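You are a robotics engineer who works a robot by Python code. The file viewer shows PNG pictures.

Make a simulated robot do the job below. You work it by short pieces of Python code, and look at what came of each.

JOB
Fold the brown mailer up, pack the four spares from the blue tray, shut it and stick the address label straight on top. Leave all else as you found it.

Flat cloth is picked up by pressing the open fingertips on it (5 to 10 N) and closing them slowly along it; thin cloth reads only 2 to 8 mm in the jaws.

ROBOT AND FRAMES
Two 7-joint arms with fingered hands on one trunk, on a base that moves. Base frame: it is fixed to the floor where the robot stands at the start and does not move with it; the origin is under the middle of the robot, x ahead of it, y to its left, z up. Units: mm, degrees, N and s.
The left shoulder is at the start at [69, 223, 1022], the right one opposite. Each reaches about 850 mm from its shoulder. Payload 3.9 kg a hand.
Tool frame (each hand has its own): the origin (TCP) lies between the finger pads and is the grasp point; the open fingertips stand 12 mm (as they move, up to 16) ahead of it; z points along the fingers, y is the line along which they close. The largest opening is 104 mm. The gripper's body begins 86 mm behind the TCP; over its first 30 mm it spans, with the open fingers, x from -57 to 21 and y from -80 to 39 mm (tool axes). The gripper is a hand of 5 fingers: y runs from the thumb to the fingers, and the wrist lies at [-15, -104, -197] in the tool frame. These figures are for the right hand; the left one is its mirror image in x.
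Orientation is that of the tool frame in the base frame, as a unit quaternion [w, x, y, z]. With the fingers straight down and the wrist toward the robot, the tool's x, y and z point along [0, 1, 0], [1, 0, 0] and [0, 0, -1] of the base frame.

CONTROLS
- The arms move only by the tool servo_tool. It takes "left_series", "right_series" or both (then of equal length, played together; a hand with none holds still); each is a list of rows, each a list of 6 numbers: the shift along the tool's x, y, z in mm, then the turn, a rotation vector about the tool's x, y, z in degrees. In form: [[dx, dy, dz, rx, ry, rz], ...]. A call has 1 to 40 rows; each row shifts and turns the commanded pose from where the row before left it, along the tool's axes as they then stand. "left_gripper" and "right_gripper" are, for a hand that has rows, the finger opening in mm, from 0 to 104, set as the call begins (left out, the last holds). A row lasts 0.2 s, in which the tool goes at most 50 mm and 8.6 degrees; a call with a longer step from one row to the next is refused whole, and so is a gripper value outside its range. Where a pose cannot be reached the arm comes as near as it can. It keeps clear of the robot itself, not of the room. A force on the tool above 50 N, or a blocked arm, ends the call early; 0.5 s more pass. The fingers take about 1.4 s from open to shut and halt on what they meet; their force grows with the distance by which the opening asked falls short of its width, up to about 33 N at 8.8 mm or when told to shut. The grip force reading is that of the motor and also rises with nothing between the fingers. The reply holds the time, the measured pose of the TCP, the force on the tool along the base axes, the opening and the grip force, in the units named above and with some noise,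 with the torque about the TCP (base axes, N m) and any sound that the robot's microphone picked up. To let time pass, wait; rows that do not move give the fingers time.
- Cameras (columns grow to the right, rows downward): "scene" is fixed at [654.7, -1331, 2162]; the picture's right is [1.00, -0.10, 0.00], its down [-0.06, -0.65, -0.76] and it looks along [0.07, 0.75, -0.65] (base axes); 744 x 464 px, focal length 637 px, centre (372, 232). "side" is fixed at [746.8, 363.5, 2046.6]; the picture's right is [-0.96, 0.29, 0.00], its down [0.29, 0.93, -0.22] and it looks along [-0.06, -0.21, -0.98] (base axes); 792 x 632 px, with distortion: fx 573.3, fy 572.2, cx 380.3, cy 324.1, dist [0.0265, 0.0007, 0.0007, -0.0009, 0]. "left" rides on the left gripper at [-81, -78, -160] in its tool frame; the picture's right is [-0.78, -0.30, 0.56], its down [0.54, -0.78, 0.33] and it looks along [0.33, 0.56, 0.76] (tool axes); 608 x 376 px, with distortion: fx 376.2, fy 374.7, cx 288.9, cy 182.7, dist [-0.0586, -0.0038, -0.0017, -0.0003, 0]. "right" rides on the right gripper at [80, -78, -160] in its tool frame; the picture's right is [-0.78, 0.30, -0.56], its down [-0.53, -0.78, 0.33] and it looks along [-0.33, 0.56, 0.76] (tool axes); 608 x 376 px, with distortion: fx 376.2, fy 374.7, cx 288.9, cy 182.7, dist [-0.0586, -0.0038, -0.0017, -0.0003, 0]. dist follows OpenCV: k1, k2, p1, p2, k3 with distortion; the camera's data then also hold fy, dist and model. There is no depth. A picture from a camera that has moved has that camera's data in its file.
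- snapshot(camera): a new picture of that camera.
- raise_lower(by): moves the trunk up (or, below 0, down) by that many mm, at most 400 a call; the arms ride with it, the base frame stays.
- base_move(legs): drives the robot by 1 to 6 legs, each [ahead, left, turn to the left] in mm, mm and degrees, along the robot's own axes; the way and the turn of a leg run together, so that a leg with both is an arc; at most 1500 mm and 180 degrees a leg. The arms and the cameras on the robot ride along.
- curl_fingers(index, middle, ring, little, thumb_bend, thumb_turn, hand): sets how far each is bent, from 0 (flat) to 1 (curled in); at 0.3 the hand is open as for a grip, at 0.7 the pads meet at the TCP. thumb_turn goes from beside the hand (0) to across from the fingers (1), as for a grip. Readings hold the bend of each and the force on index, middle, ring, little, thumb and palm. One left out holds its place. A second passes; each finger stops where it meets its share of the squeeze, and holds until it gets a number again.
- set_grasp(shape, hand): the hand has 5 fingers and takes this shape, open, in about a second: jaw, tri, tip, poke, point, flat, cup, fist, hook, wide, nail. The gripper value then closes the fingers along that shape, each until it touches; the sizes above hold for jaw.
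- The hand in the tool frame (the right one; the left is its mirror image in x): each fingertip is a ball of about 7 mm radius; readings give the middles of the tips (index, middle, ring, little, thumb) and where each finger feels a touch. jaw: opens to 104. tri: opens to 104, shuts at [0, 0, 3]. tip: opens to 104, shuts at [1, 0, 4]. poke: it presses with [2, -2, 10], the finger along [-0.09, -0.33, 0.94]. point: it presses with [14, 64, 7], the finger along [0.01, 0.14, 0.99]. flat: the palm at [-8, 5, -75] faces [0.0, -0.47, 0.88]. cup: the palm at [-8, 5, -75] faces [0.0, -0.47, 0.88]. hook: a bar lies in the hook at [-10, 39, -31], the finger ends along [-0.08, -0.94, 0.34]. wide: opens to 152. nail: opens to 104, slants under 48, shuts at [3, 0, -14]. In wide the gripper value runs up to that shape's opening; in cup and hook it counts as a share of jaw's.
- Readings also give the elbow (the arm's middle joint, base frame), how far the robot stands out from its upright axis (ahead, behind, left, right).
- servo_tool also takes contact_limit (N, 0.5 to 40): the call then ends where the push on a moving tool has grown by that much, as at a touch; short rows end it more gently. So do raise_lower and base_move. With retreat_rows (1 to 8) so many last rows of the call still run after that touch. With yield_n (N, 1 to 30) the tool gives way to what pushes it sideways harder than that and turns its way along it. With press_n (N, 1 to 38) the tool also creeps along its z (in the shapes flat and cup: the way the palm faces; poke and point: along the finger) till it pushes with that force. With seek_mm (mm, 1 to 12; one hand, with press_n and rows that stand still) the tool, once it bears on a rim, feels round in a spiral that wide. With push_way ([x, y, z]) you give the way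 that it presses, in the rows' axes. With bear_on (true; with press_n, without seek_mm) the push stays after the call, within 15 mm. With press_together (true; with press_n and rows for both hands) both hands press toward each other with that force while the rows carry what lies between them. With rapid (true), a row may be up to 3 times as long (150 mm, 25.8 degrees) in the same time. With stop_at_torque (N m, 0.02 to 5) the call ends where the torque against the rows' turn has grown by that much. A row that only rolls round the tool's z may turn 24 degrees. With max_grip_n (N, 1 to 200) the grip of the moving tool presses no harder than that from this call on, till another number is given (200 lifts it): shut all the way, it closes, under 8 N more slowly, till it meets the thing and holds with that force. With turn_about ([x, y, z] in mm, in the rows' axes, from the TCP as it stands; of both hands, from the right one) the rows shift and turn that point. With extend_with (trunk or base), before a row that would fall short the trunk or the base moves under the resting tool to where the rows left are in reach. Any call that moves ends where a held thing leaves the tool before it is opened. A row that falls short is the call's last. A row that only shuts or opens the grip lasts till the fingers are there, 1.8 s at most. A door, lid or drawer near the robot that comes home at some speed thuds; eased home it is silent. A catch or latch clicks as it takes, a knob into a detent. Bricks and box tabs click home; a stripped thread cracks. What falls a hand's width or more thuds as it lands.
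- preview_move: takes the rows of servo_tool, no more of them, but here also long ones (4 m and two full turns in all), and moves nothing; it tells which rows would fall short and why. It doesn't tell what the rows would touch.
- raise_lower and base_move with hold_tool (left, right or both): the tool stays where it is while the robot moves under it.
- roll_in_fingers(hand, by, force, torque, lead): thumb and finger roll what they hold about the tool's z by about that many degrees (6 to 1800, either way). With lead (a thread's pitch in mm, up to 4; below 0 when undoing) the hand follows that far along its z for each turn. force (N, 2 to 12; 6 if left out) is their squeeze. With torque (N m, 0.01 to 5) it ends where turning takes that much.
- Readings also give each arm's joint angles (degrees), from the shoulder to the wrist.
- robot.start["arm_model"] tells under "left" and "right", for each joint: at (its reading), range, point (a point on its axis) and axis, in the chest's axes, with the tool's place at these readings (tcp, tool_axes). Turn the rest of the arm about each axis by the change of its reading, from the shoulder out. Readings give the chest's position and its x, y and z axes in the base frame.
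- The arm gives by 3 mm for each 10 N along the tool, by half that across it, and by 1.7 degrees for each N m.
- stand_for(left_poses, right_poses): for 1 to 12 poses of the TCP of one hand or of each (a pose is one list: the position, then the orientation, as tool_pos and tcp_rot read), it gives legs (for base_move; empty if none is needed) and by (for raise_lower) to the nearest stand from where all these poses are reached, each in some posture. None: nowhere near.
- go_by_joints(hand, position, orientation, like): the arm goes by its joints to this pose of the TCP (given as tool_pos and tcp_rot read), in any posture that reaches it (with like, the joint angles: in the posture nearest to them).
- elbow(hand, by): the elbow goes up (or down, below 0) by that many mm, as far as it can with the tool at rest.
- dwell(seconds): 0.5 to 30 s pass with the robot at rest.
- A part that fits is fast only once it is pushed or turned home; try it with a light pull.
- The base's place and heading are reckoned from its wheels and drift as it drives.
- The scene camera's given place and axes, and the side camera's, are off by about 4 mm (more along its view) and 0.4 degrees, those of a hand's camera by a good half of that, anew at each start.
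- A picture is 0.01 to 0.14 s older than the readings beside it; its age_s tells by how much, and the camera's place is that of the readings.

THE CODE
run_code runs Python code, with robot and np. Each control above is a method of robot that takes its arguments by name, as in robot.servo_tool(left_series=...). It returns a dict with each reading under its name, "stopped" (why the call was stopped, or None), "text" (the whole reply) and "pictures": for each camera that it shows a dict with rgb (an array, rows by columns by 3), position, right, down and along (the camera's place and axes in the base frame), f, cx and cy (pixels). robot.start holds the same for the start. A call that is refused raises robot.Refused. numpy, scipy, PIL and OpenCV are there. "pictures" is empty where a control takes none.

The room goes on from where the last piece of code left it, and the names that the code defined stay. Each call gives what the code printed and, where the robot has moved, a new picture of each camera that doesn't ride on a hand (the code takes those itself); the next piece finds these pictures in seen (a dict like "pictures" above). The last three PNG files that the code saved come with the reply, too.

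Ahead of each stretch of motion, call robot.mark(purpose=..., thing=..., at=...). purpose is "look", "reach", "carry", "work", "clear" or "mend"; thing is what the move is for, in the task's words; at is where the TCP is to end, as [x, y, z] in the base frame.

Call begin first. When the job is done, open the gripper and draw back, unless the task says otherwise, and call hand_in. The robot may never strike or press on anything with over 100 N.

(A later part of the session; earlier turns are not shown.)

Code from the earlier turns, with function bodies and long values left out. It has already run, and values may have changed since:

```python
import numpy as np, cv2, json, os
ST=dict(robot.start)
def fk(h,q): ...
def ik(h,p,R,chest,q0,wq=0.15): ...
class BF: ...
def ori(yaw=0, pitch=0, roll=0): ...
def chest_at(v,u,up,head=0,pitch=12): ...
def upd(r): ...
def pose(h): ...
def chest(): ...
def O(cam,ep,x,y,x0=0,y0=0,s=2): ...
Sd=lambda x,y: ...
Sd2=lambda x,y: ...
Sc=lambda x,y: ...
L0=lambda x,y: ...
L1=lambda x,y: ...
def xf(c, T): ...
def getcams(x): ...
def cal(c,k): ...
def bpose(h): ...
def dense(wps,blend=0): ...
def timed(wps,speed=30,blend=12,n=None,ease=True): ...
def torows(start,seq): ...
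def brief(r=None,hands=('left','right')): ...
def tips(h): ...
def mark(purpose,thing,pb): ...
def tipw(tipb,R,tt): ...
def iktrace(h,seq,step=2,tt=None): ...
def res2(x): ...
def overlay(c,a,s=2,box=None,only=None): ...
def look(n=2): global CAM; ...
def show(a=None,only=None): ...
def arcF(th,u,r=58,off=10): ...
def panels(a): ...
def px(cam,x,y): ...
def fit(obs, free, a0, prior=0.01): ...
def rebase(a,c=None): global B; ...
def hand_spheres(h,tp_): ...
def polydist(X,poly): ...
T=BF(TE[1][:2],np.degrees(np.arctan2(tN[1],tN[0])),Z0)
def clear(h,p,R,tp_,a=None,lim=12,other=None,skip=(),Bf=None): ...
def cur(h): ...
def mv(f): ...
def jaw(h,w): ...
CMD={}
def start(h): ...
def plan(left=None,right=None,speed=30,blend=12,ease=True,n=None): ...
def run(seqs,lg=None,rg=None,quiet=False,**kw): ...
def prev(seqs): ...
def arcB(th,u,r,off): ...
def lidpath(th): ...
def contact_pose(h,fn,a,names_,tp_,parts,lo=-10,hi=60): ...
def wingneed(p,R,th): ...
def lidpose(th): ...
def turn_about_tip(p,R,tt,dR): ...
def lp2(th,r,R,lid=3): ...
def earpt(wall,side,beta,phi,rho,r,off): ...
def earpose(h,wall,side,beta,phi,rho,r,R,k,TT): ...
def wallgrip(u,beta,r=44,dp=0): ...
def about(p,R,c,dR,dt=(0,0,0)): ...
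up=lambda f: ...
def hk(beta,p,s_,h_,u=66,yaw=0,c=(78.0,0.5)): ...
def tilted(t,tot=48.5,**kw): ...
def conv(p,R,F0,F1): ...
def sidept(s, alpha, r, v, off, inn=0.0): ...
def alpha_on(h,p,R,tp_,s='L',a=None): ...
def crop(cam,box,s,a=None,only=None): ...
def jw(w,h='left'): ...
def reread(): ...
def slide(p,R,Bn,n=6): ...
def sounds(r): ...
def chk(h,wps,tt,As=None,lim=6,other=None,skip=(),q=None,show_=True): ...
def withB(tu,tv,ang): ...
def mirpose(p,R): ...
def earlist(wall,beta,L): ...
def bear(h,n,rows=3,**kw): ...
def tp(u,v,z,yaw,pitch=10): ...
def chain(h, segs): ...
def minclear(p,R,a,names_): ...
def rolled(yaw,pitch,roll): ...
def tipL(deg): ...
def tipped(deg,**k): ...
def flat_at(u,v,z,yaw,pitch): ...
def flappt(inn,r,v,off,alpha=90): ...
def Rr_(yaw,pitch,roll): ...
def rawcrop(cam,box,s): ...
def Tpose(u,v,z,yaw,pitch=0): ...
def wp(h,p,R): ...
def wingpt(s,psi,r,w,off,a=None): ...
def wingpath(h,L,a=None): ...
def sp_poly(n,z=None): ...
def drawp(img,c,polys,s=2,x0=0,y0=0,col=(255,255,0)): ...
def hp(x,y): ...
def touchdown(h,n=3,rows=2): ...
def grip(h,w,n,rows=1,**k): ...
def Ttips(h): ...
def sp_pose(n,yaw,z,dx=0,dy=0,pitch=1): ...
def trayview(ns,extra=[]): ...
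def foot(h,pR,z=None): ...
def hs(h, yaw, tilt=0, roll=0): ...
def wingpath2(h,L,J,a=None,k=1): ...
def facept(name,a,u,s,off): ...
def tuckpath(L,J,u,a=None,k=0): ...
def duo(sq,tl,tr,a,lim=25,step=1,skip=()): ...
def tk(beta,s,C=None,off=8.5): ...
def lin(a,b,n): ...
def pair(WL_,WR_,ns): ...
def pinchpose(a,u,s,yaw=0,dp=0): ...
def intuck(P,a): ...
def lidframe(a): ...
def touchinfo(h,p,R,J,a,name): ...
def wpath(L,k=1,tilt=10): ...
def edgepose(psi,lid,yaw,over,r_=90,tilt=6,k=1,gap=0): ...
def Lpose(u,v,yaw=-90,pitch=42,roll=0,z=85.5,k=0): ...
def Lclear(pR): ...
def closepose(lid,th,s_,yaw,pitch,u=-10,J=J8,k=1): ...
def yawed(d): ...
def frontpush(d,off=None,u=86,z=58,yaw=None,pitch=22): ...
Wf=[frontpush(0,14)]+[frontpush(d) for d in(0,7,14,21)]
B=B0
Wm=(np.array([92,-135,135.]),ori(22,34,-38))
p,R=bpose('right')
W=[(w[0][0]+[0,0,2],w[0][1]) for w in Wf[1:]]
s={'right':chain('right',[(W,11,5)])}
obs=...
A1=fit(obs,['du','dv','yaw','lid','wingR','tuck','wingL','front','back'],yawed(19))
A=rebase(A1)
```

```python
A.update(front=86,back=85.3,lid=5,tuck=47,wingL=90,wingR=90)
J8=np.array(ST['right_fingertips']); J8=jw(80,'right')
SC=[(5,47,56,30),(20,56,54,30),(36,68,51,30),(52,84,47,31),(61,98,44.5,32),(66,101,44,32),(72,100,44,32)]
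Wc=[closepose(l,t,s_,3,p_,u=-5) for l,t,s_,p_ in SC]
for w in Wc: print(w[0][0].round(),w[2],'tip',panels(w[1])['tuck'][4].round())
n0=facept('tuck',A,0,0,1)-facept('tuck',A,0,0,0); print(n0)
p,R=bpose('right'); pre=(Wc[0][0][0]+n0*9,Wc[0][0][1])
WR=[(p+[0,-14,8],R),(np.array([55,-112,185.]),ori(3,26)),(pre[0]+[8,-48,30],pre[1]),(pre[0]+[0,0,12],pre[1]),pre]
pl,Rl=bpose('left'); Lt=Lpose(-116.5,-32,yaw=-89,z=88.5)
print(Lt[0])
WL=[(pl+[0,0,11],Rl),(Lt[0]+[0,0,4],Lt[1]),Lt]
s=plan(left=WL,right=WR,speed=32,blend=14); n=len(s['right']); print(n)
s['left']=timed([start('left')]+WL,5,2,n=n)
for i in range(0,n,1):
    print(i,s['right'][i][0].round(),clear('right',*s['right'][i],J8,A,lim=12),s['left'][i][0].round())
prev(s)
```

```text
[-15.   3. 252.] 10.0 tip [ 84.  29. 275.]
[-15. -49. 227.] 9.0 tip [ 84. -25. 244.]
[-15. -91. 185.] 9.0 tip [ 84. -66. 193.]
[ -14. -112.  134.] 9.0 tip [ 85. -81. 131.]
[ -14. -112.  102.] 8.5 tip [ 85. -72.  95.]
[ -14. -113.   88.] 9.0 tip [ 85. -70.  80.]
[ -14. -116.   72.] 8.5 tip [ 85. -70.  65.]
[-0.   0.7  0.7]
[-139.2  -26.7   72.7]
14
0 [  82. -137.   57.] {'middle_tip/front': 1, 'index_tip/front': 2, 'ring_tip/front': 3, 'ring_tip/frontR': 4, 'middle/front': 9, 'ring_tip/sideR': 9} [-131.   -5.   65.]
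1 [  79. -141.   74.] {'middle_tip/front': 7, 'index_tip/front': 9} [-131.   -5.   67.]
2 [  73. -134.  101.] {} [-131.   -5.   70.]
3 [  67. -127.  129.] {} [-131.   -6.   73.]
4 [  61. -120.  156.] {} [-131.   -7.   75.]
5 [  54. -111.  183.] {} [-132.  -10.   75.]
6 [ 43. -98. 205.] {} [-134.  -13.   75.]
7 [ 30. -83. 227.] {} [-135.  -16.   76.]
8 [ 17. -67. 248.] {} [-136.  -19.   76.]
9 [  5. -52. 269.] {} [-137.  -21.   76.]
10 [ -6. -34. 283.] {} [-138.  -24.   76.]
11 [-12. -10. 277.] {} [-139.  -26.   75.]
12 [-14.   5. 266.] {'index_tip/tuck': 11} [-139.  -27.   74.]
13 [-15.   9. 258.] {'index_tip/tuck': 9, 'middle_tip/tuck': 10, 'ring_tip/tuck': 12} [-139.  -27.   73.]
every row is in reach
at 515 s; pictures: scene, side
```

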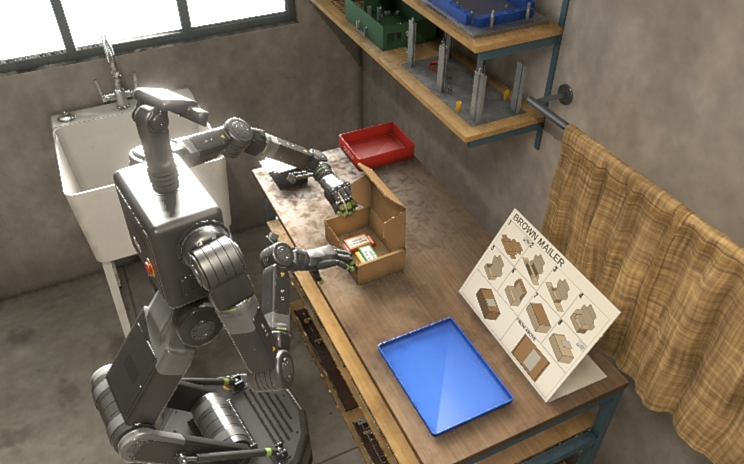

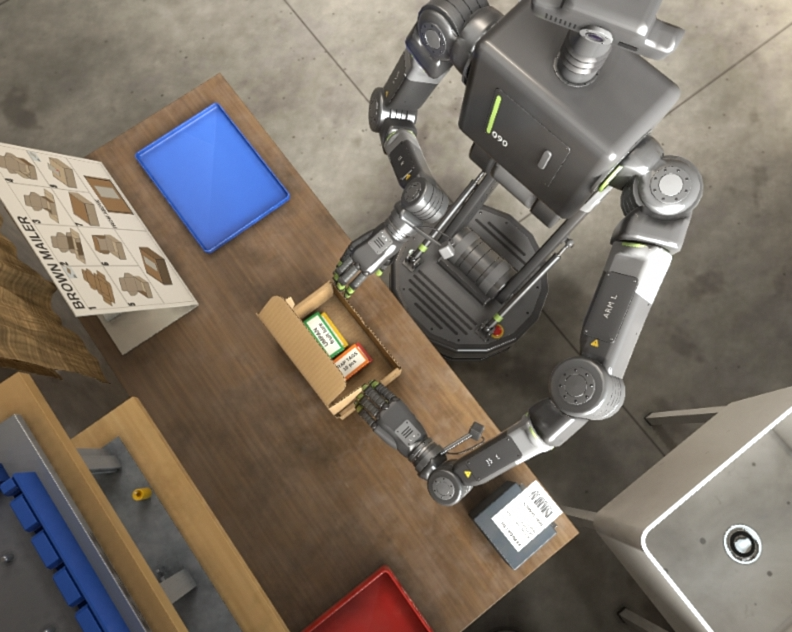

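```python
WR=[(np.array([55,-112,185.]),ori(3,26)),(pre[0]+[8,-48,32],pre[1]),(pre[0]+[0,0,13],pre[1]),pre]
sR=chain('right',[([(p+[0,-17,3],R)],9,0),(WR,30,14)]); n=len(sR); print(n)
WL=[(pl+[0,0,16],Rl),(Lt[0]+[0,0,7],Lt[1]),(Lt[0]+[0,0,4],Lt[1])]
sL=[start('left')]*2+timed([start('left')]+WL,5,2,n=n-2)
mark('reach','tuck flap of the mailer',pre[0])
r=run({'left':sL,'right':sR}); print(tips('left').round(1)); print(tips('right').round(1))
look(2); show(A)
```

```text
18
left off aim by [ -2.   -0.2 -11.7]
right off aim by [-1.5  2.3 -4.7]
  # left_touch: [[-6.0, 21.2, 3.0], [10.7, 20.7, 2.2], [28.1, 21.7, 1.1], -, -]
  # left joints allow a turn about the tool's z of: [30.0, -260.0]
  # right joints allow a turn about the tool's z of: [50.0, -240.0]
  # stops so far: 1, the hardest at 52 N
left p [-141.2  -26.9   65. ] F [1.5 0.8 3.1] w 39.4 ff [0.9, 1.7, 1.1, 0.1, 0.1, 0.0] q [  80.   30. -124.   47.   16.   77.   57.]
right p [-16.4  11.7 253.7] F [0.2 0.1 0.4] w 81.2 ff [0.0, 0.1, 0.0, 0.0, 0.0, 0.1] q [ 47.  -0. -44. 110. -17. -97.  42.]
[[-118.2  -32.3   79.5]
 [-117.5  -15.7   79.8]
 [-120.4    1.8   83.1]
 [-127.2   16.2   92.7]
 [-160.3  -27.2   44.6]]
[[-25.4  53.9 273.1]
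 [ -7.   55.9 274.1]
 [  9.5  54.6 277.1]
 [ 23.4  46.2 286.6]
 [-13.8 -28.5 227.6]]
at 520 s; pictures: scene, side, a.png, b.png, c.png
```

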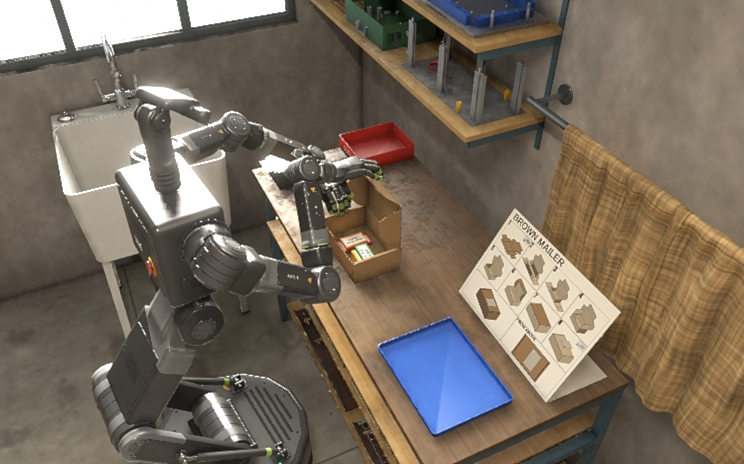

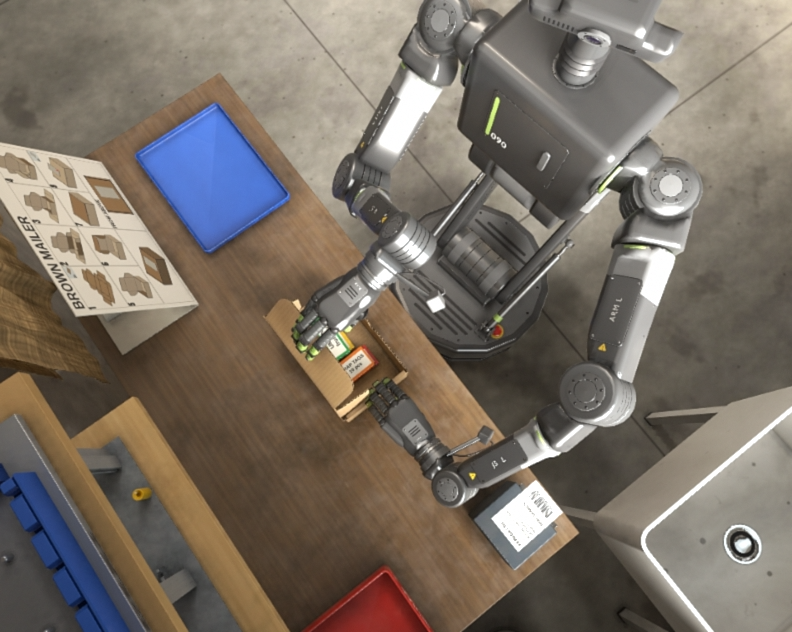

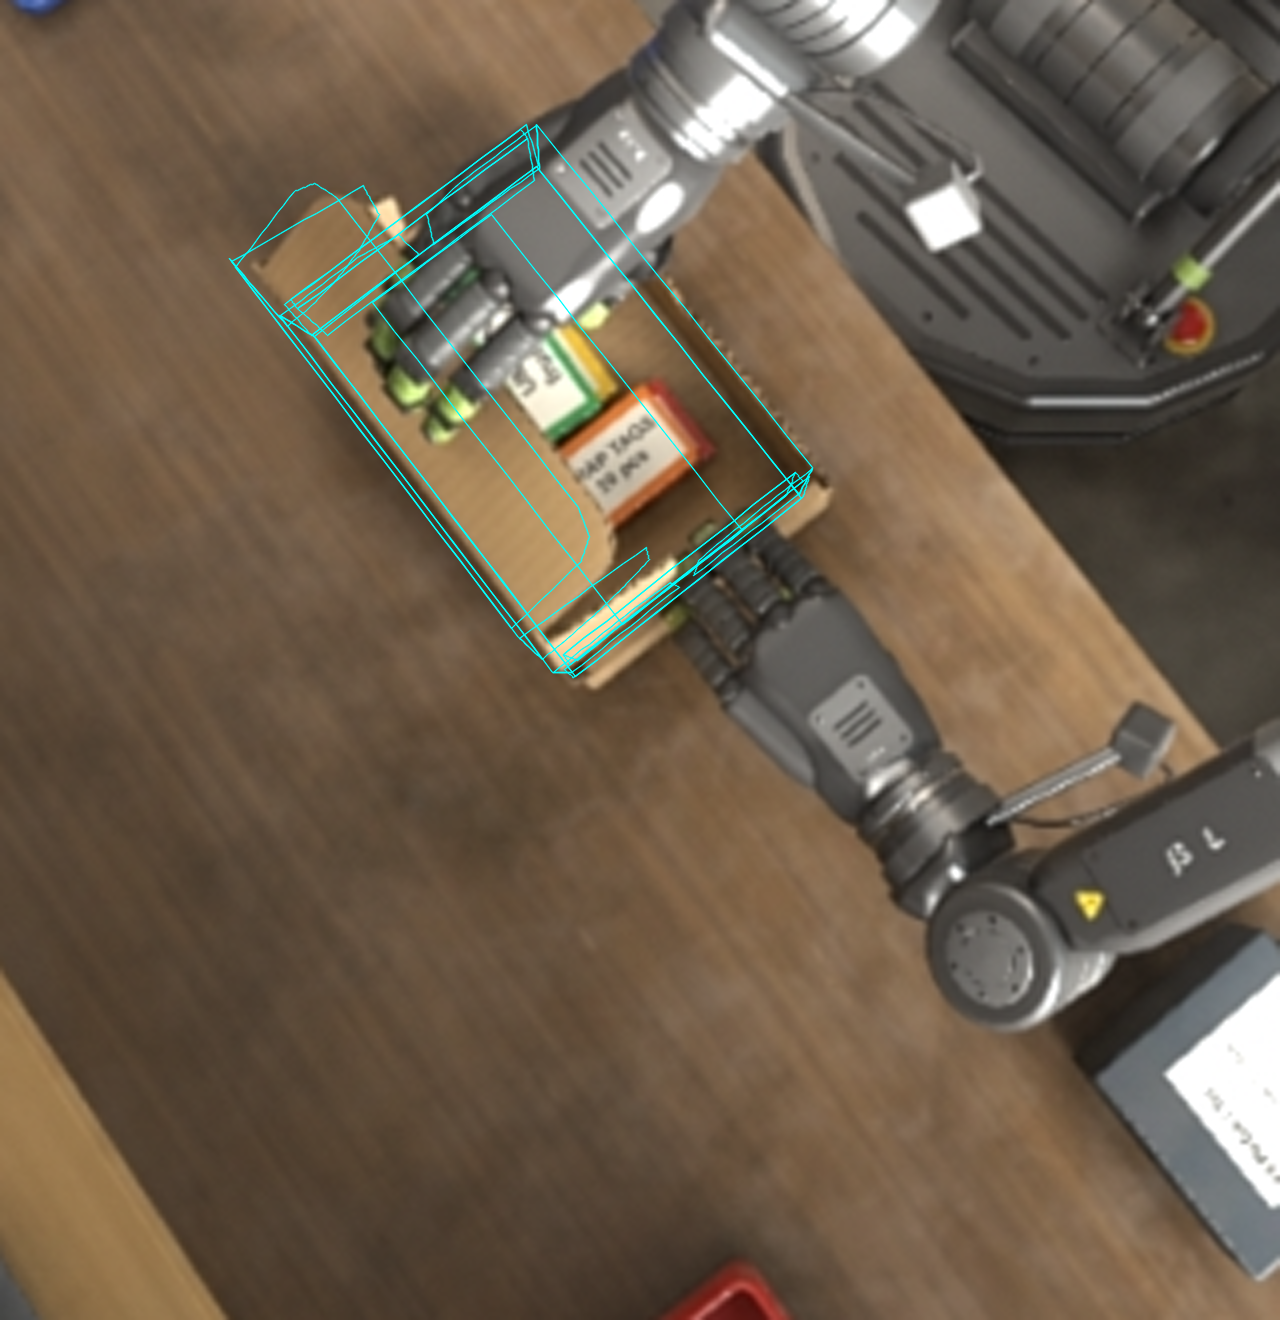

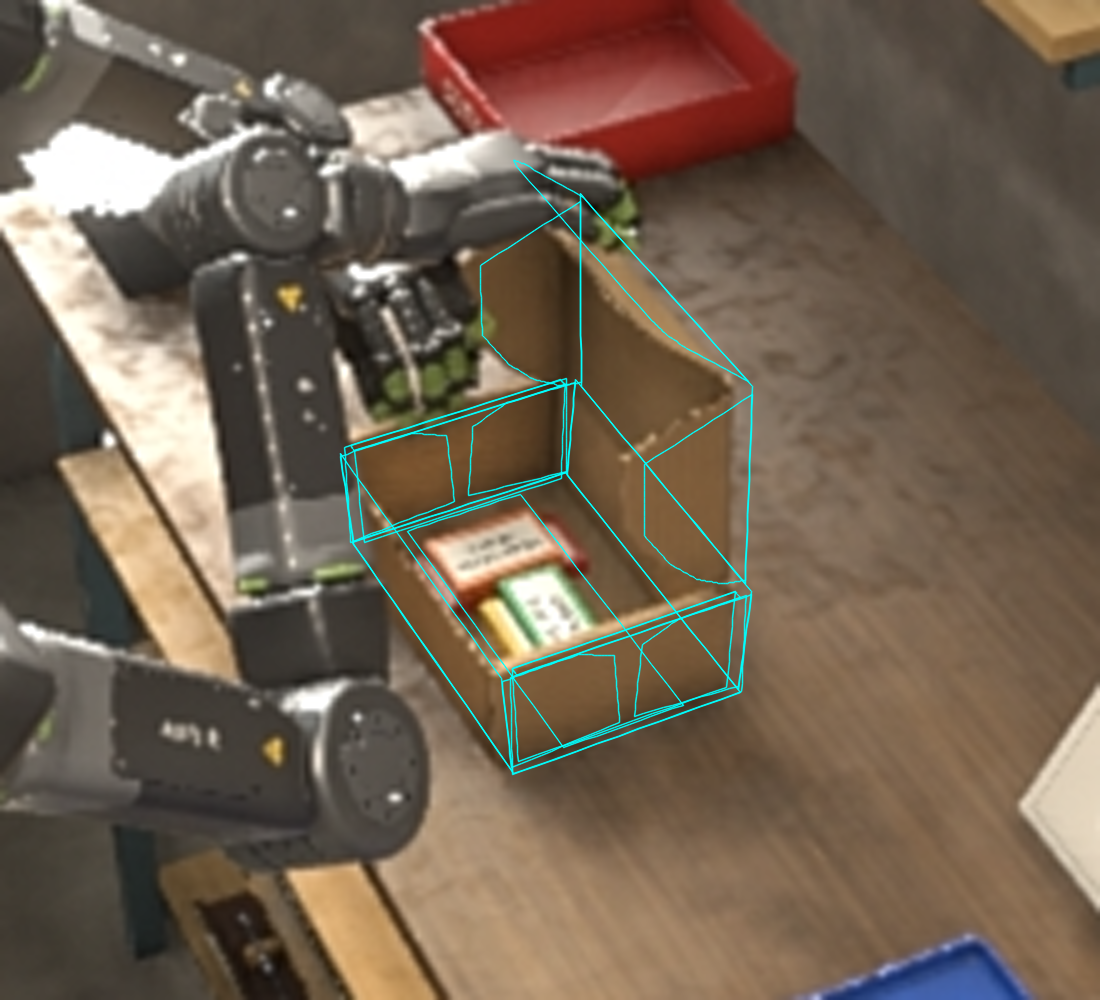

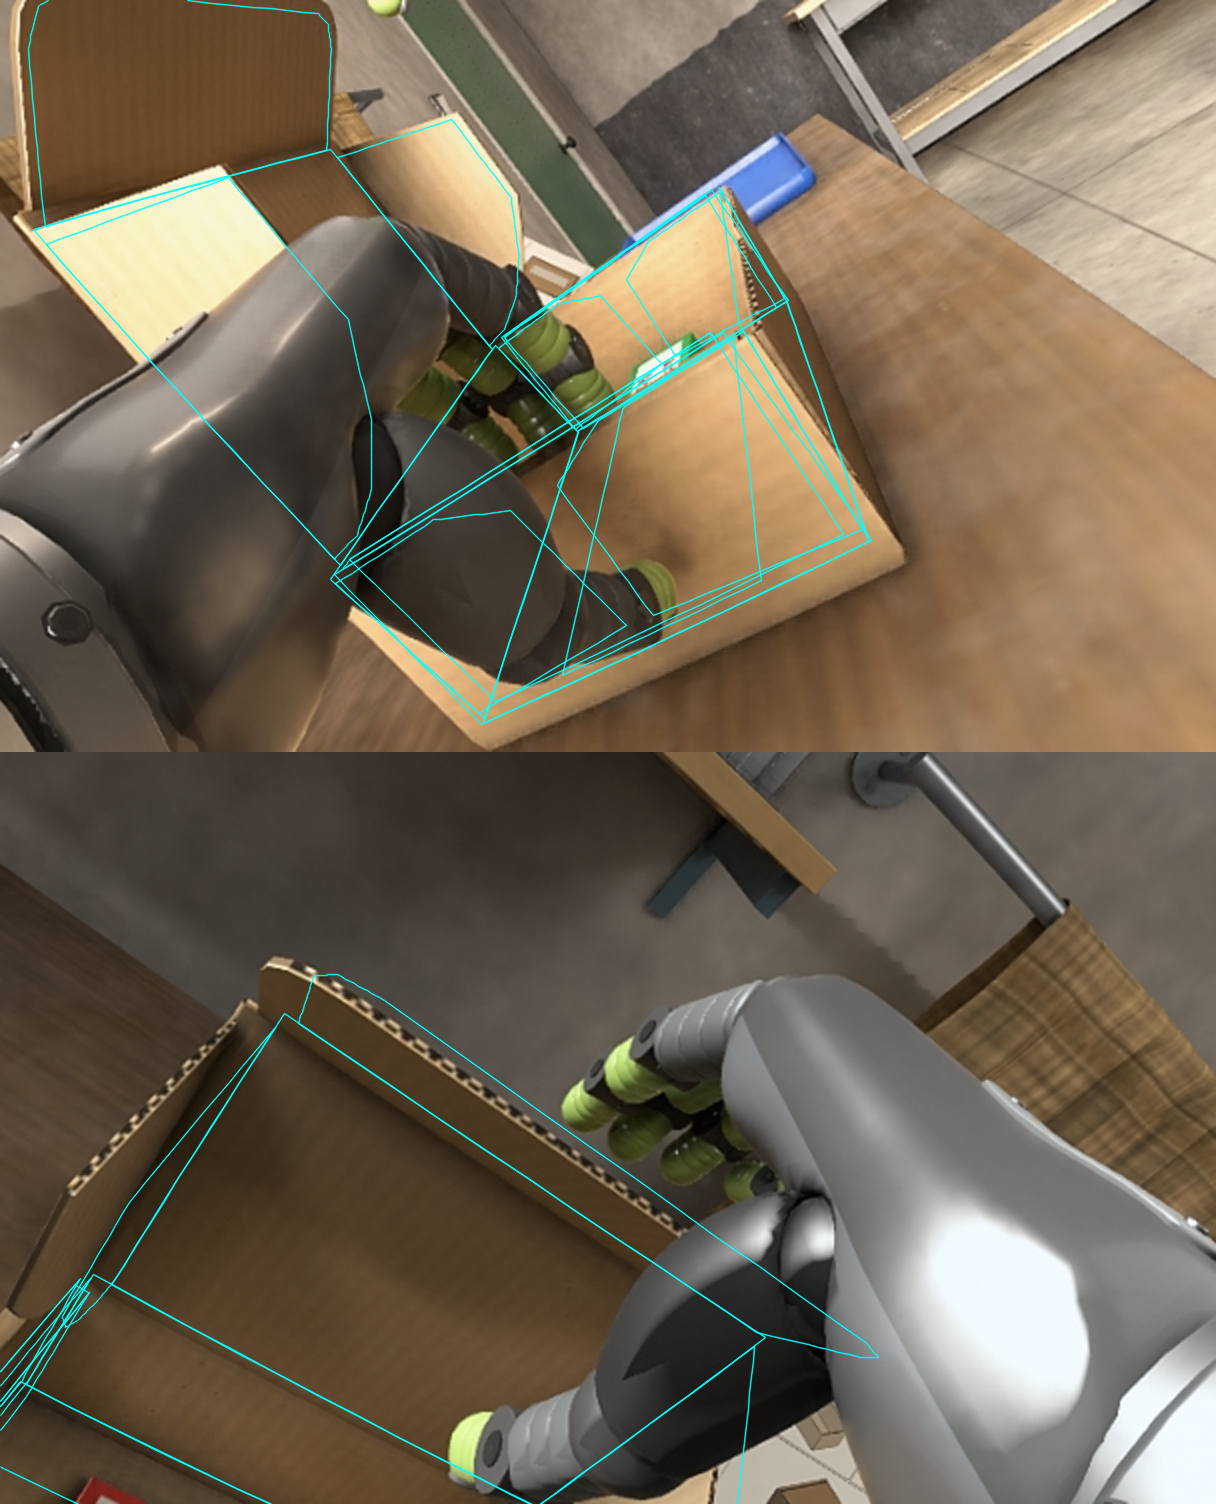

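```python
obs=[('side','lid',2,255,266),('side','lid',3,546,646),('side','front',3,829,480),('side','wingR',5,393,198),('side','wingL',5,672,560),('side','tuck',(4,5),570,465),
('left','lid',2,334,146),('left','lid',3,15,213),('left','base',0,906,560),('left','base',3,490,748),('left','front',2,726,187),('left','wingR',5,458,113),('left','wingL',5,222,166),
('right','lid',3,247,1002),('right','wingL',5,72,1192),('right','tuck',(4,5),500,1105),('right','tuck',5,285,960),
('scene','lid',2,731,382),('scene','wingR',5,624,458),('scene','tuck',(4,5),620,303)]
A1=fit(obs,['du','dv','yaw','lid','wingR','tuck','wingL','front'],{**A,'du':-12})
A=rebase(A1); CMD.pop('right',None); CMD.pop('left',None)
print(tips('left').round(1), bpose('left')[0]); show(A)
```

```text
{'front': 90.4, 'du': -13.0, 'dv': -8.8, 'yaw': -0.6, 'back': 85.3, 'lid': 4.8, 'frontL': 90, 'frontR': 90, 'rx': 0, 'dz': 0, 'wingL': 91.6, 'backL': 90, 'ry': -0.2, 'sideL': 90, 'sideR': 90, 'inL': 180, 'spL': 0, 'wingR': 89.0, 'backR': 90, 'inR': 180, 'spR': 0, 'tuck': 47.9}
res [ 1.6  1.   1.8  1.4  1.1  0.1  2.8  5.6  1.6  2.2  0.5  2.   0.5  4.1  1.   0.3 21.9  1.   0.9  0.6]
frame [755.3 152.9 823.7] 21.1
[[-104.9  -24.6   79.5]
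 [-104.5   -8.    79.8]
 [-107.5    9.5   83.1]
 [-114.4   23.8   92.7]
 [-147.1  -19.9   44.6]] [-128.   -19.4   65. ]
at 520 s; pictures: a.png, b.png, c.png
```

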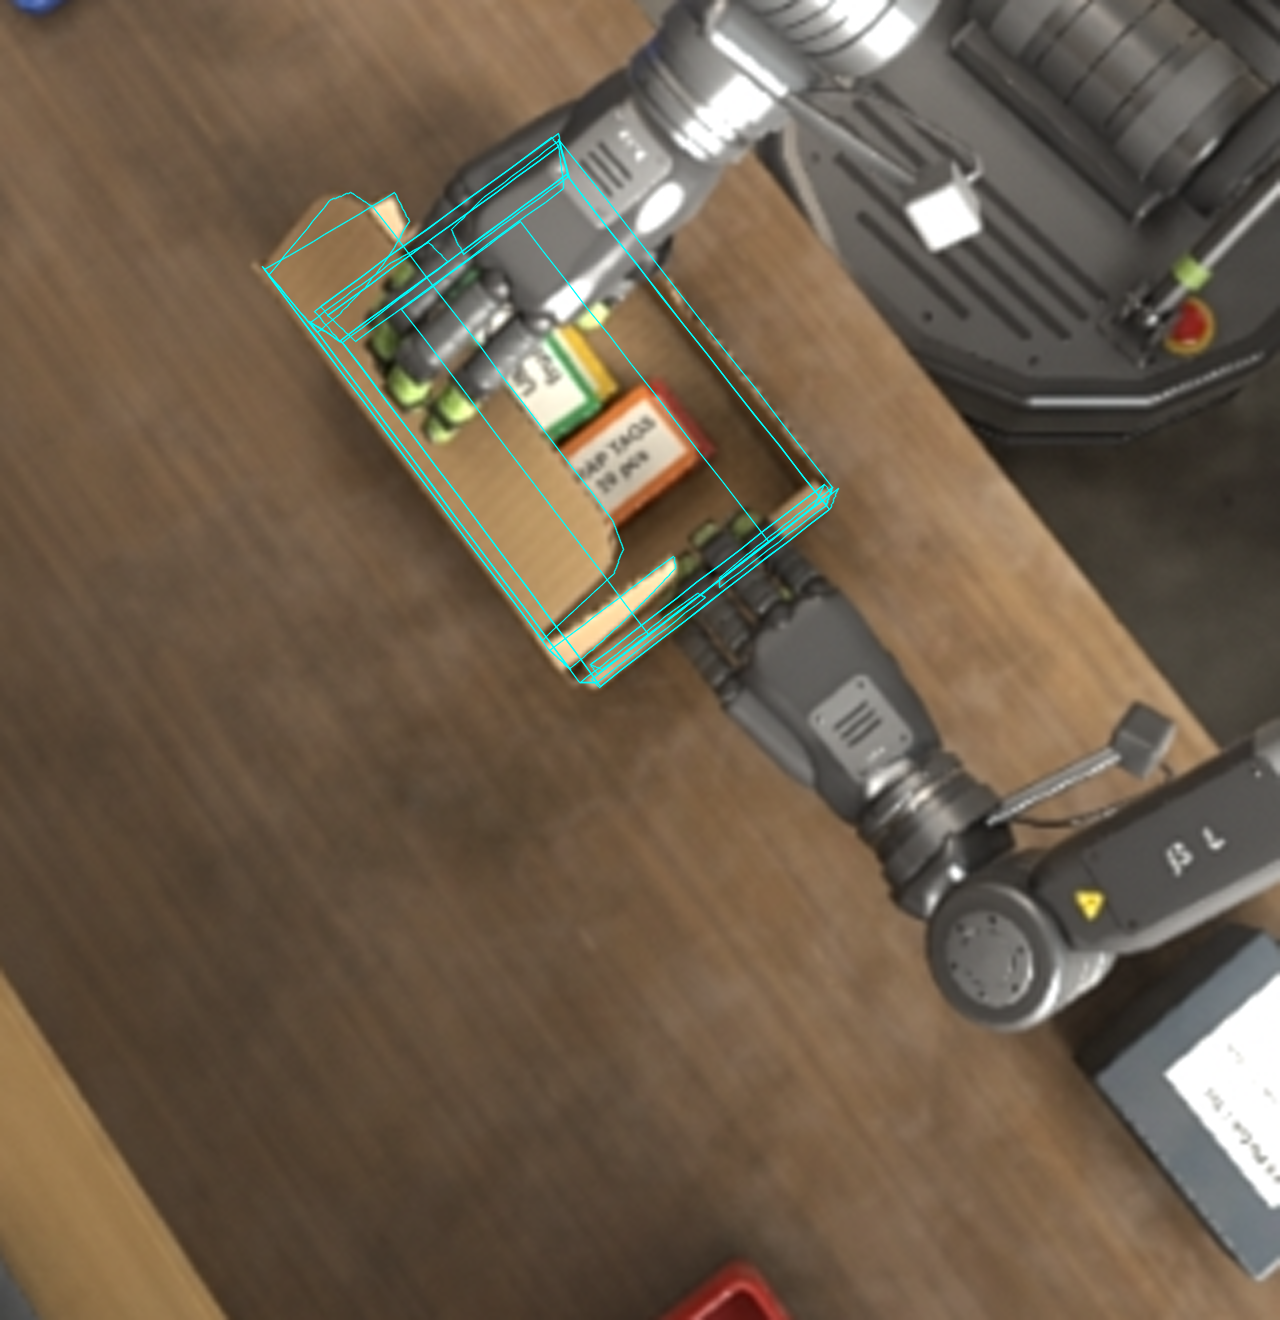

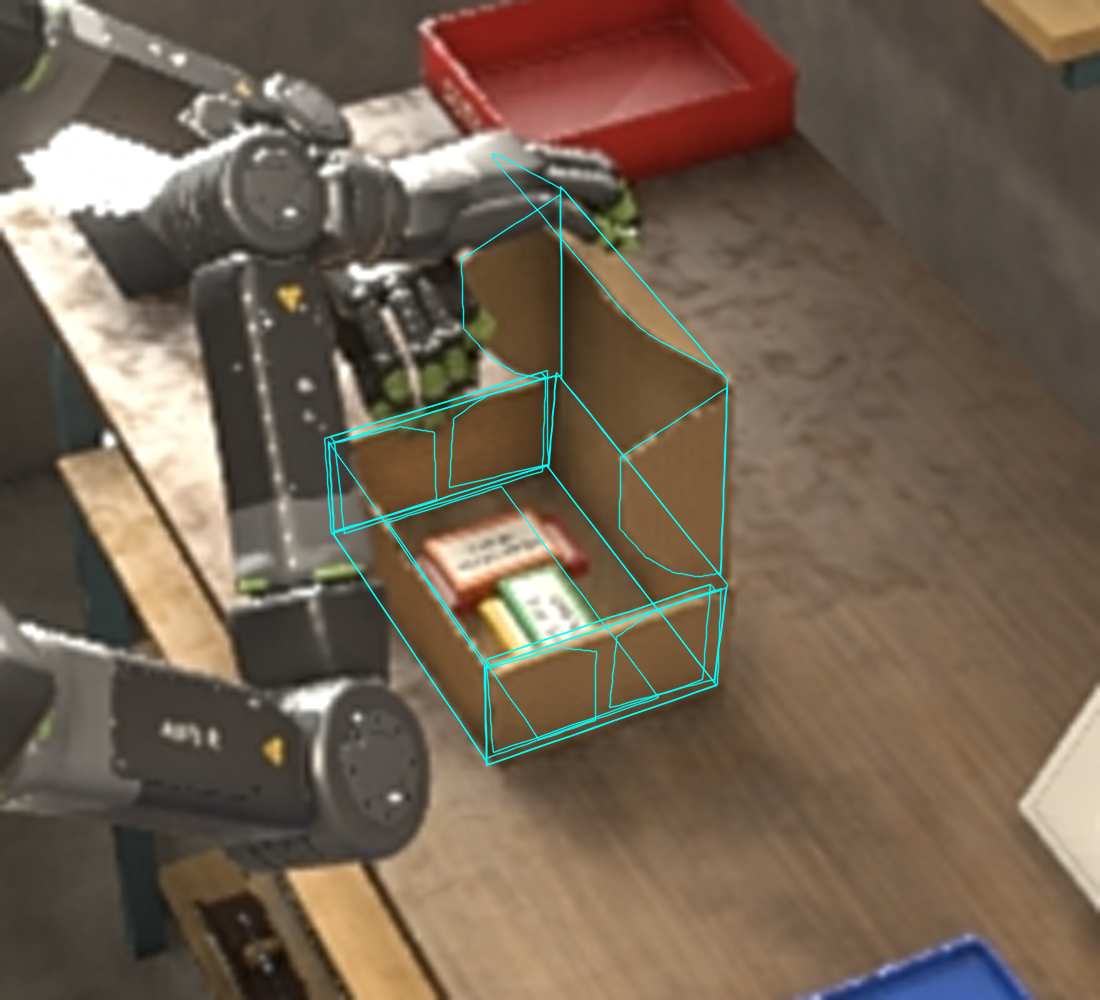

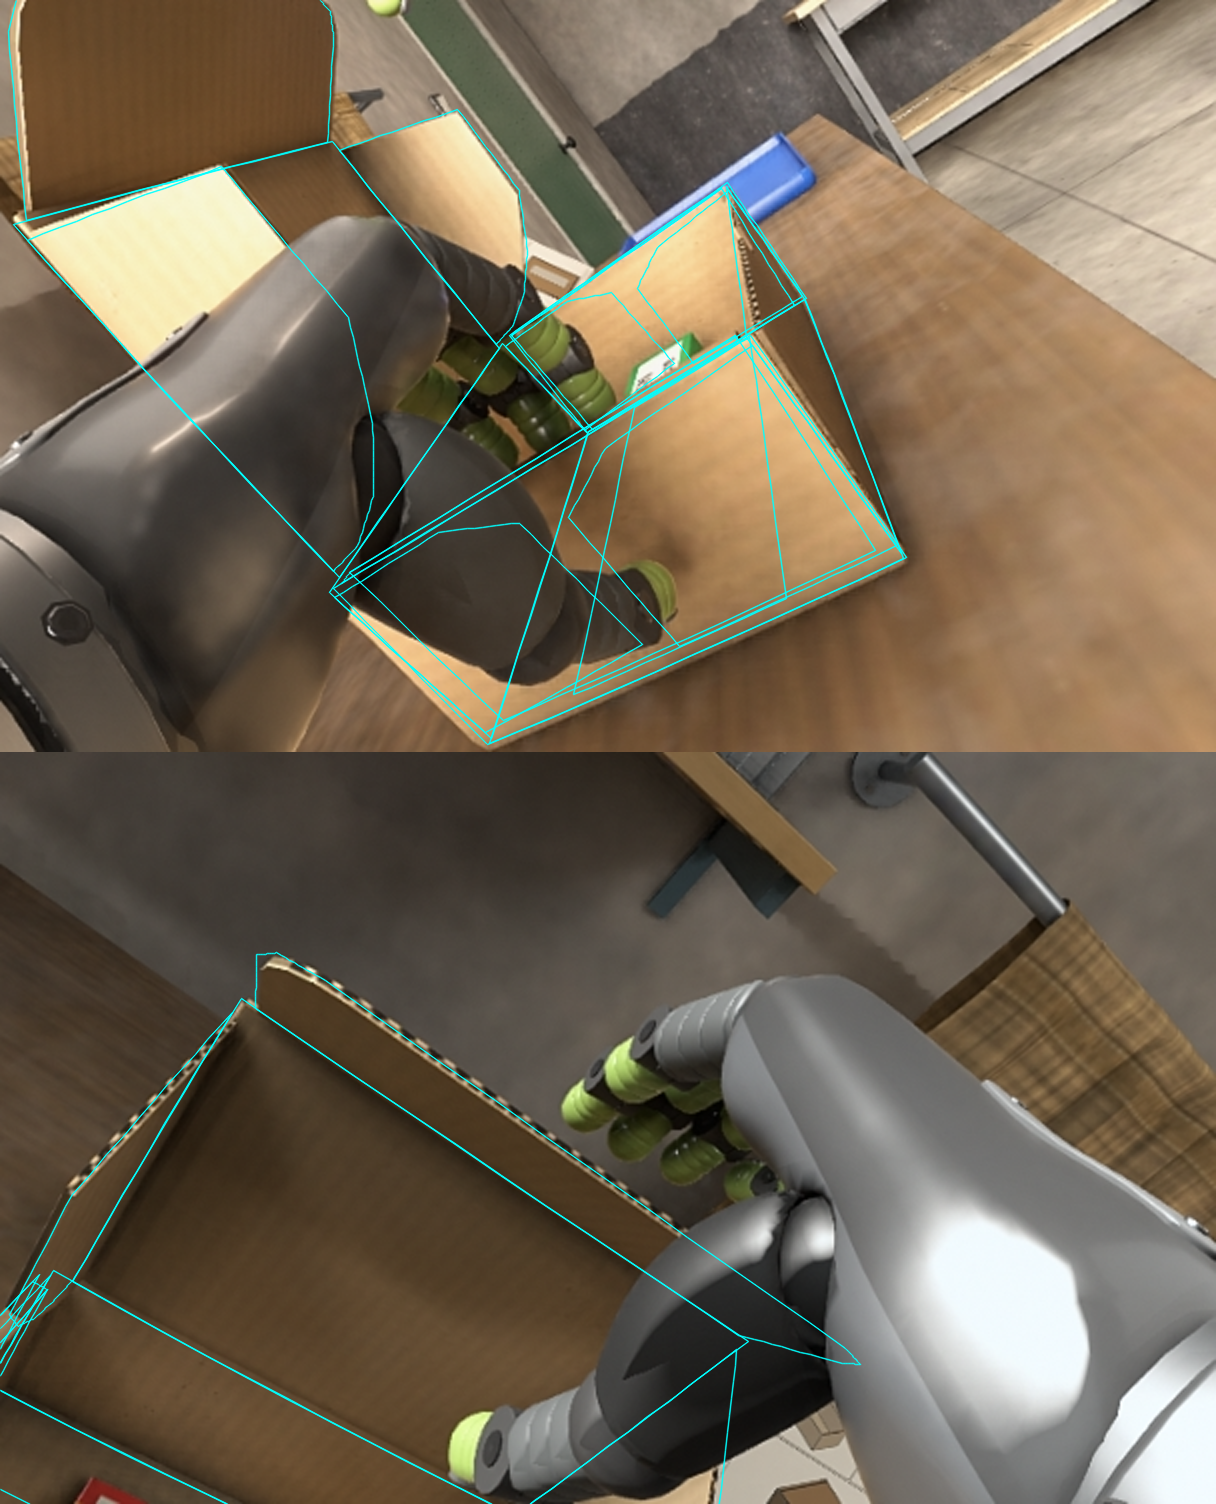

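```python
A['front']=89.5; A['wingL']=90; A['wingR']=90
pl,Rl=bpose('left'); JL=np.array(ST['left_fingertips'])
Lt=Lpose(-116.3,-30,yaw=-89.5,z=88.5); print(pl,Lt[0])
mark('mend','left wall of the mailer: hold it down clear of the wing',Lt[0])
s={'left':chain('left',[([(pl+[1,0,14],Rl),(Lt[0]+[0,0,5],Lt[1]),(Lt[0]+[0,0,1],Lt[1])],7,2)])}; print(len(s['left']))
r=run(s); print(tips('left').round(1))
```

```text
[-128.   -19.4   65. ] [-139.   -24.1   73.8]
7
  # left joints allow a turn about the tool's z of: [30.0, -270.0]
  # stops so far: 1, the hardest at 52 N
left p [-139.2  -25.3   73.8] F [ 0.5 -0.2  0.3] w 38.4 ff [0.1, 0.1, 0.1, 0.0, 0.0, 0.0] q [  81.   31. -123.   48.   15.   79.   57.]
[[-116.3  -31.2   88.4]
 [-115.6  -14.5   89. ]
 [-118.8    2.6   90.5]
 [-125.2   17.2  102.4]
 [-158.1  -25.1   53.2]]
at 522 s; pictures: scene, side
```

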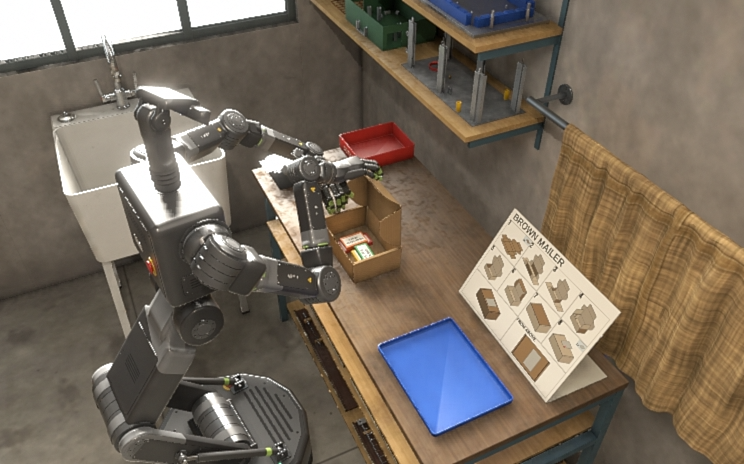

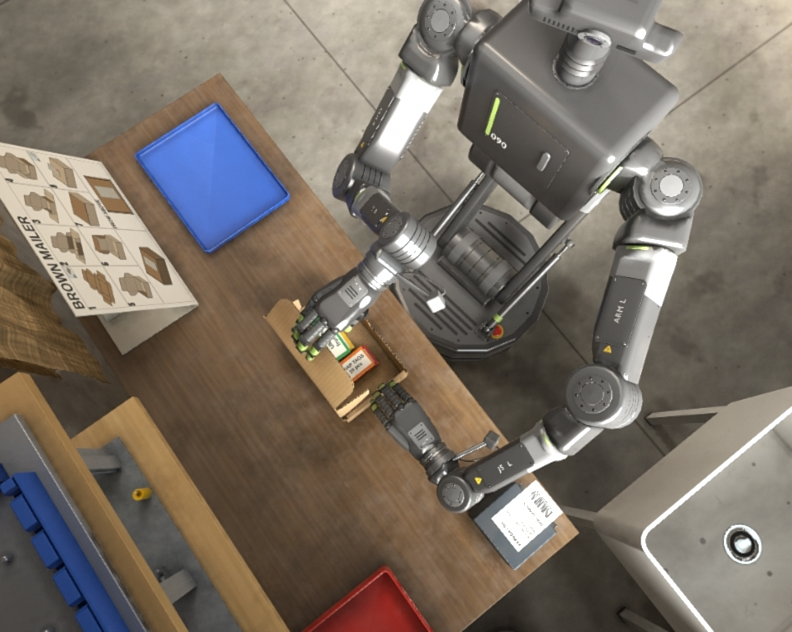

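```python
print(clear(*cur('left'),None,lim=50))
mark('work','left wall of the mailer: hold it down',bpose('left')[0]-[0,0,7])
r=bear('left',13,rows=4); brief(r); print(tips('left').round(1))
look(2); show(A)
```

```text
{'wrist/disp': 44, 'thumb_tip/table': 48}
  # left_mean force: [-1.97, 1.75, 7.49]
  # left_touch: [[-7.1, 26.0, 10.7], [11.2, 28.2, 11.5], -, -, -]
  # right_mean force: [-0.16, -0.12, 0.11]
  # left joints allow a turn about the tool's z of: [30.0, -270.0]
  # stops so far: 1, the hardest at 52 N
left p [-141.2  -22.5   68. ] F [-3.  -1.7 11. ] w 41.0 ff [0.8, 10.8, 0.0, 0.1, 0.0, 0.1] q [  78.   30. -122.   44.   16.   81.   56.]
right p [ -3.4  19.9 251.9] F [ 1.1 -0.3 -0.4] w 81.2 ff [0.1, 0.1, 0.0, 0.1, 0.1, 0.2] q [ 47.  -0. -44. 110. -17. -97.  42.]
[[-118.7  -28.5   83.1]
 [-116.2  -10.8   85.8]
 [-121.2    5.3   85.4]
 [-127.9   19.8   97.3]
 [-159.6  -22.1   47. ]]
at 523 s; pictures: scene, side, a.png, b.png, c.png
```

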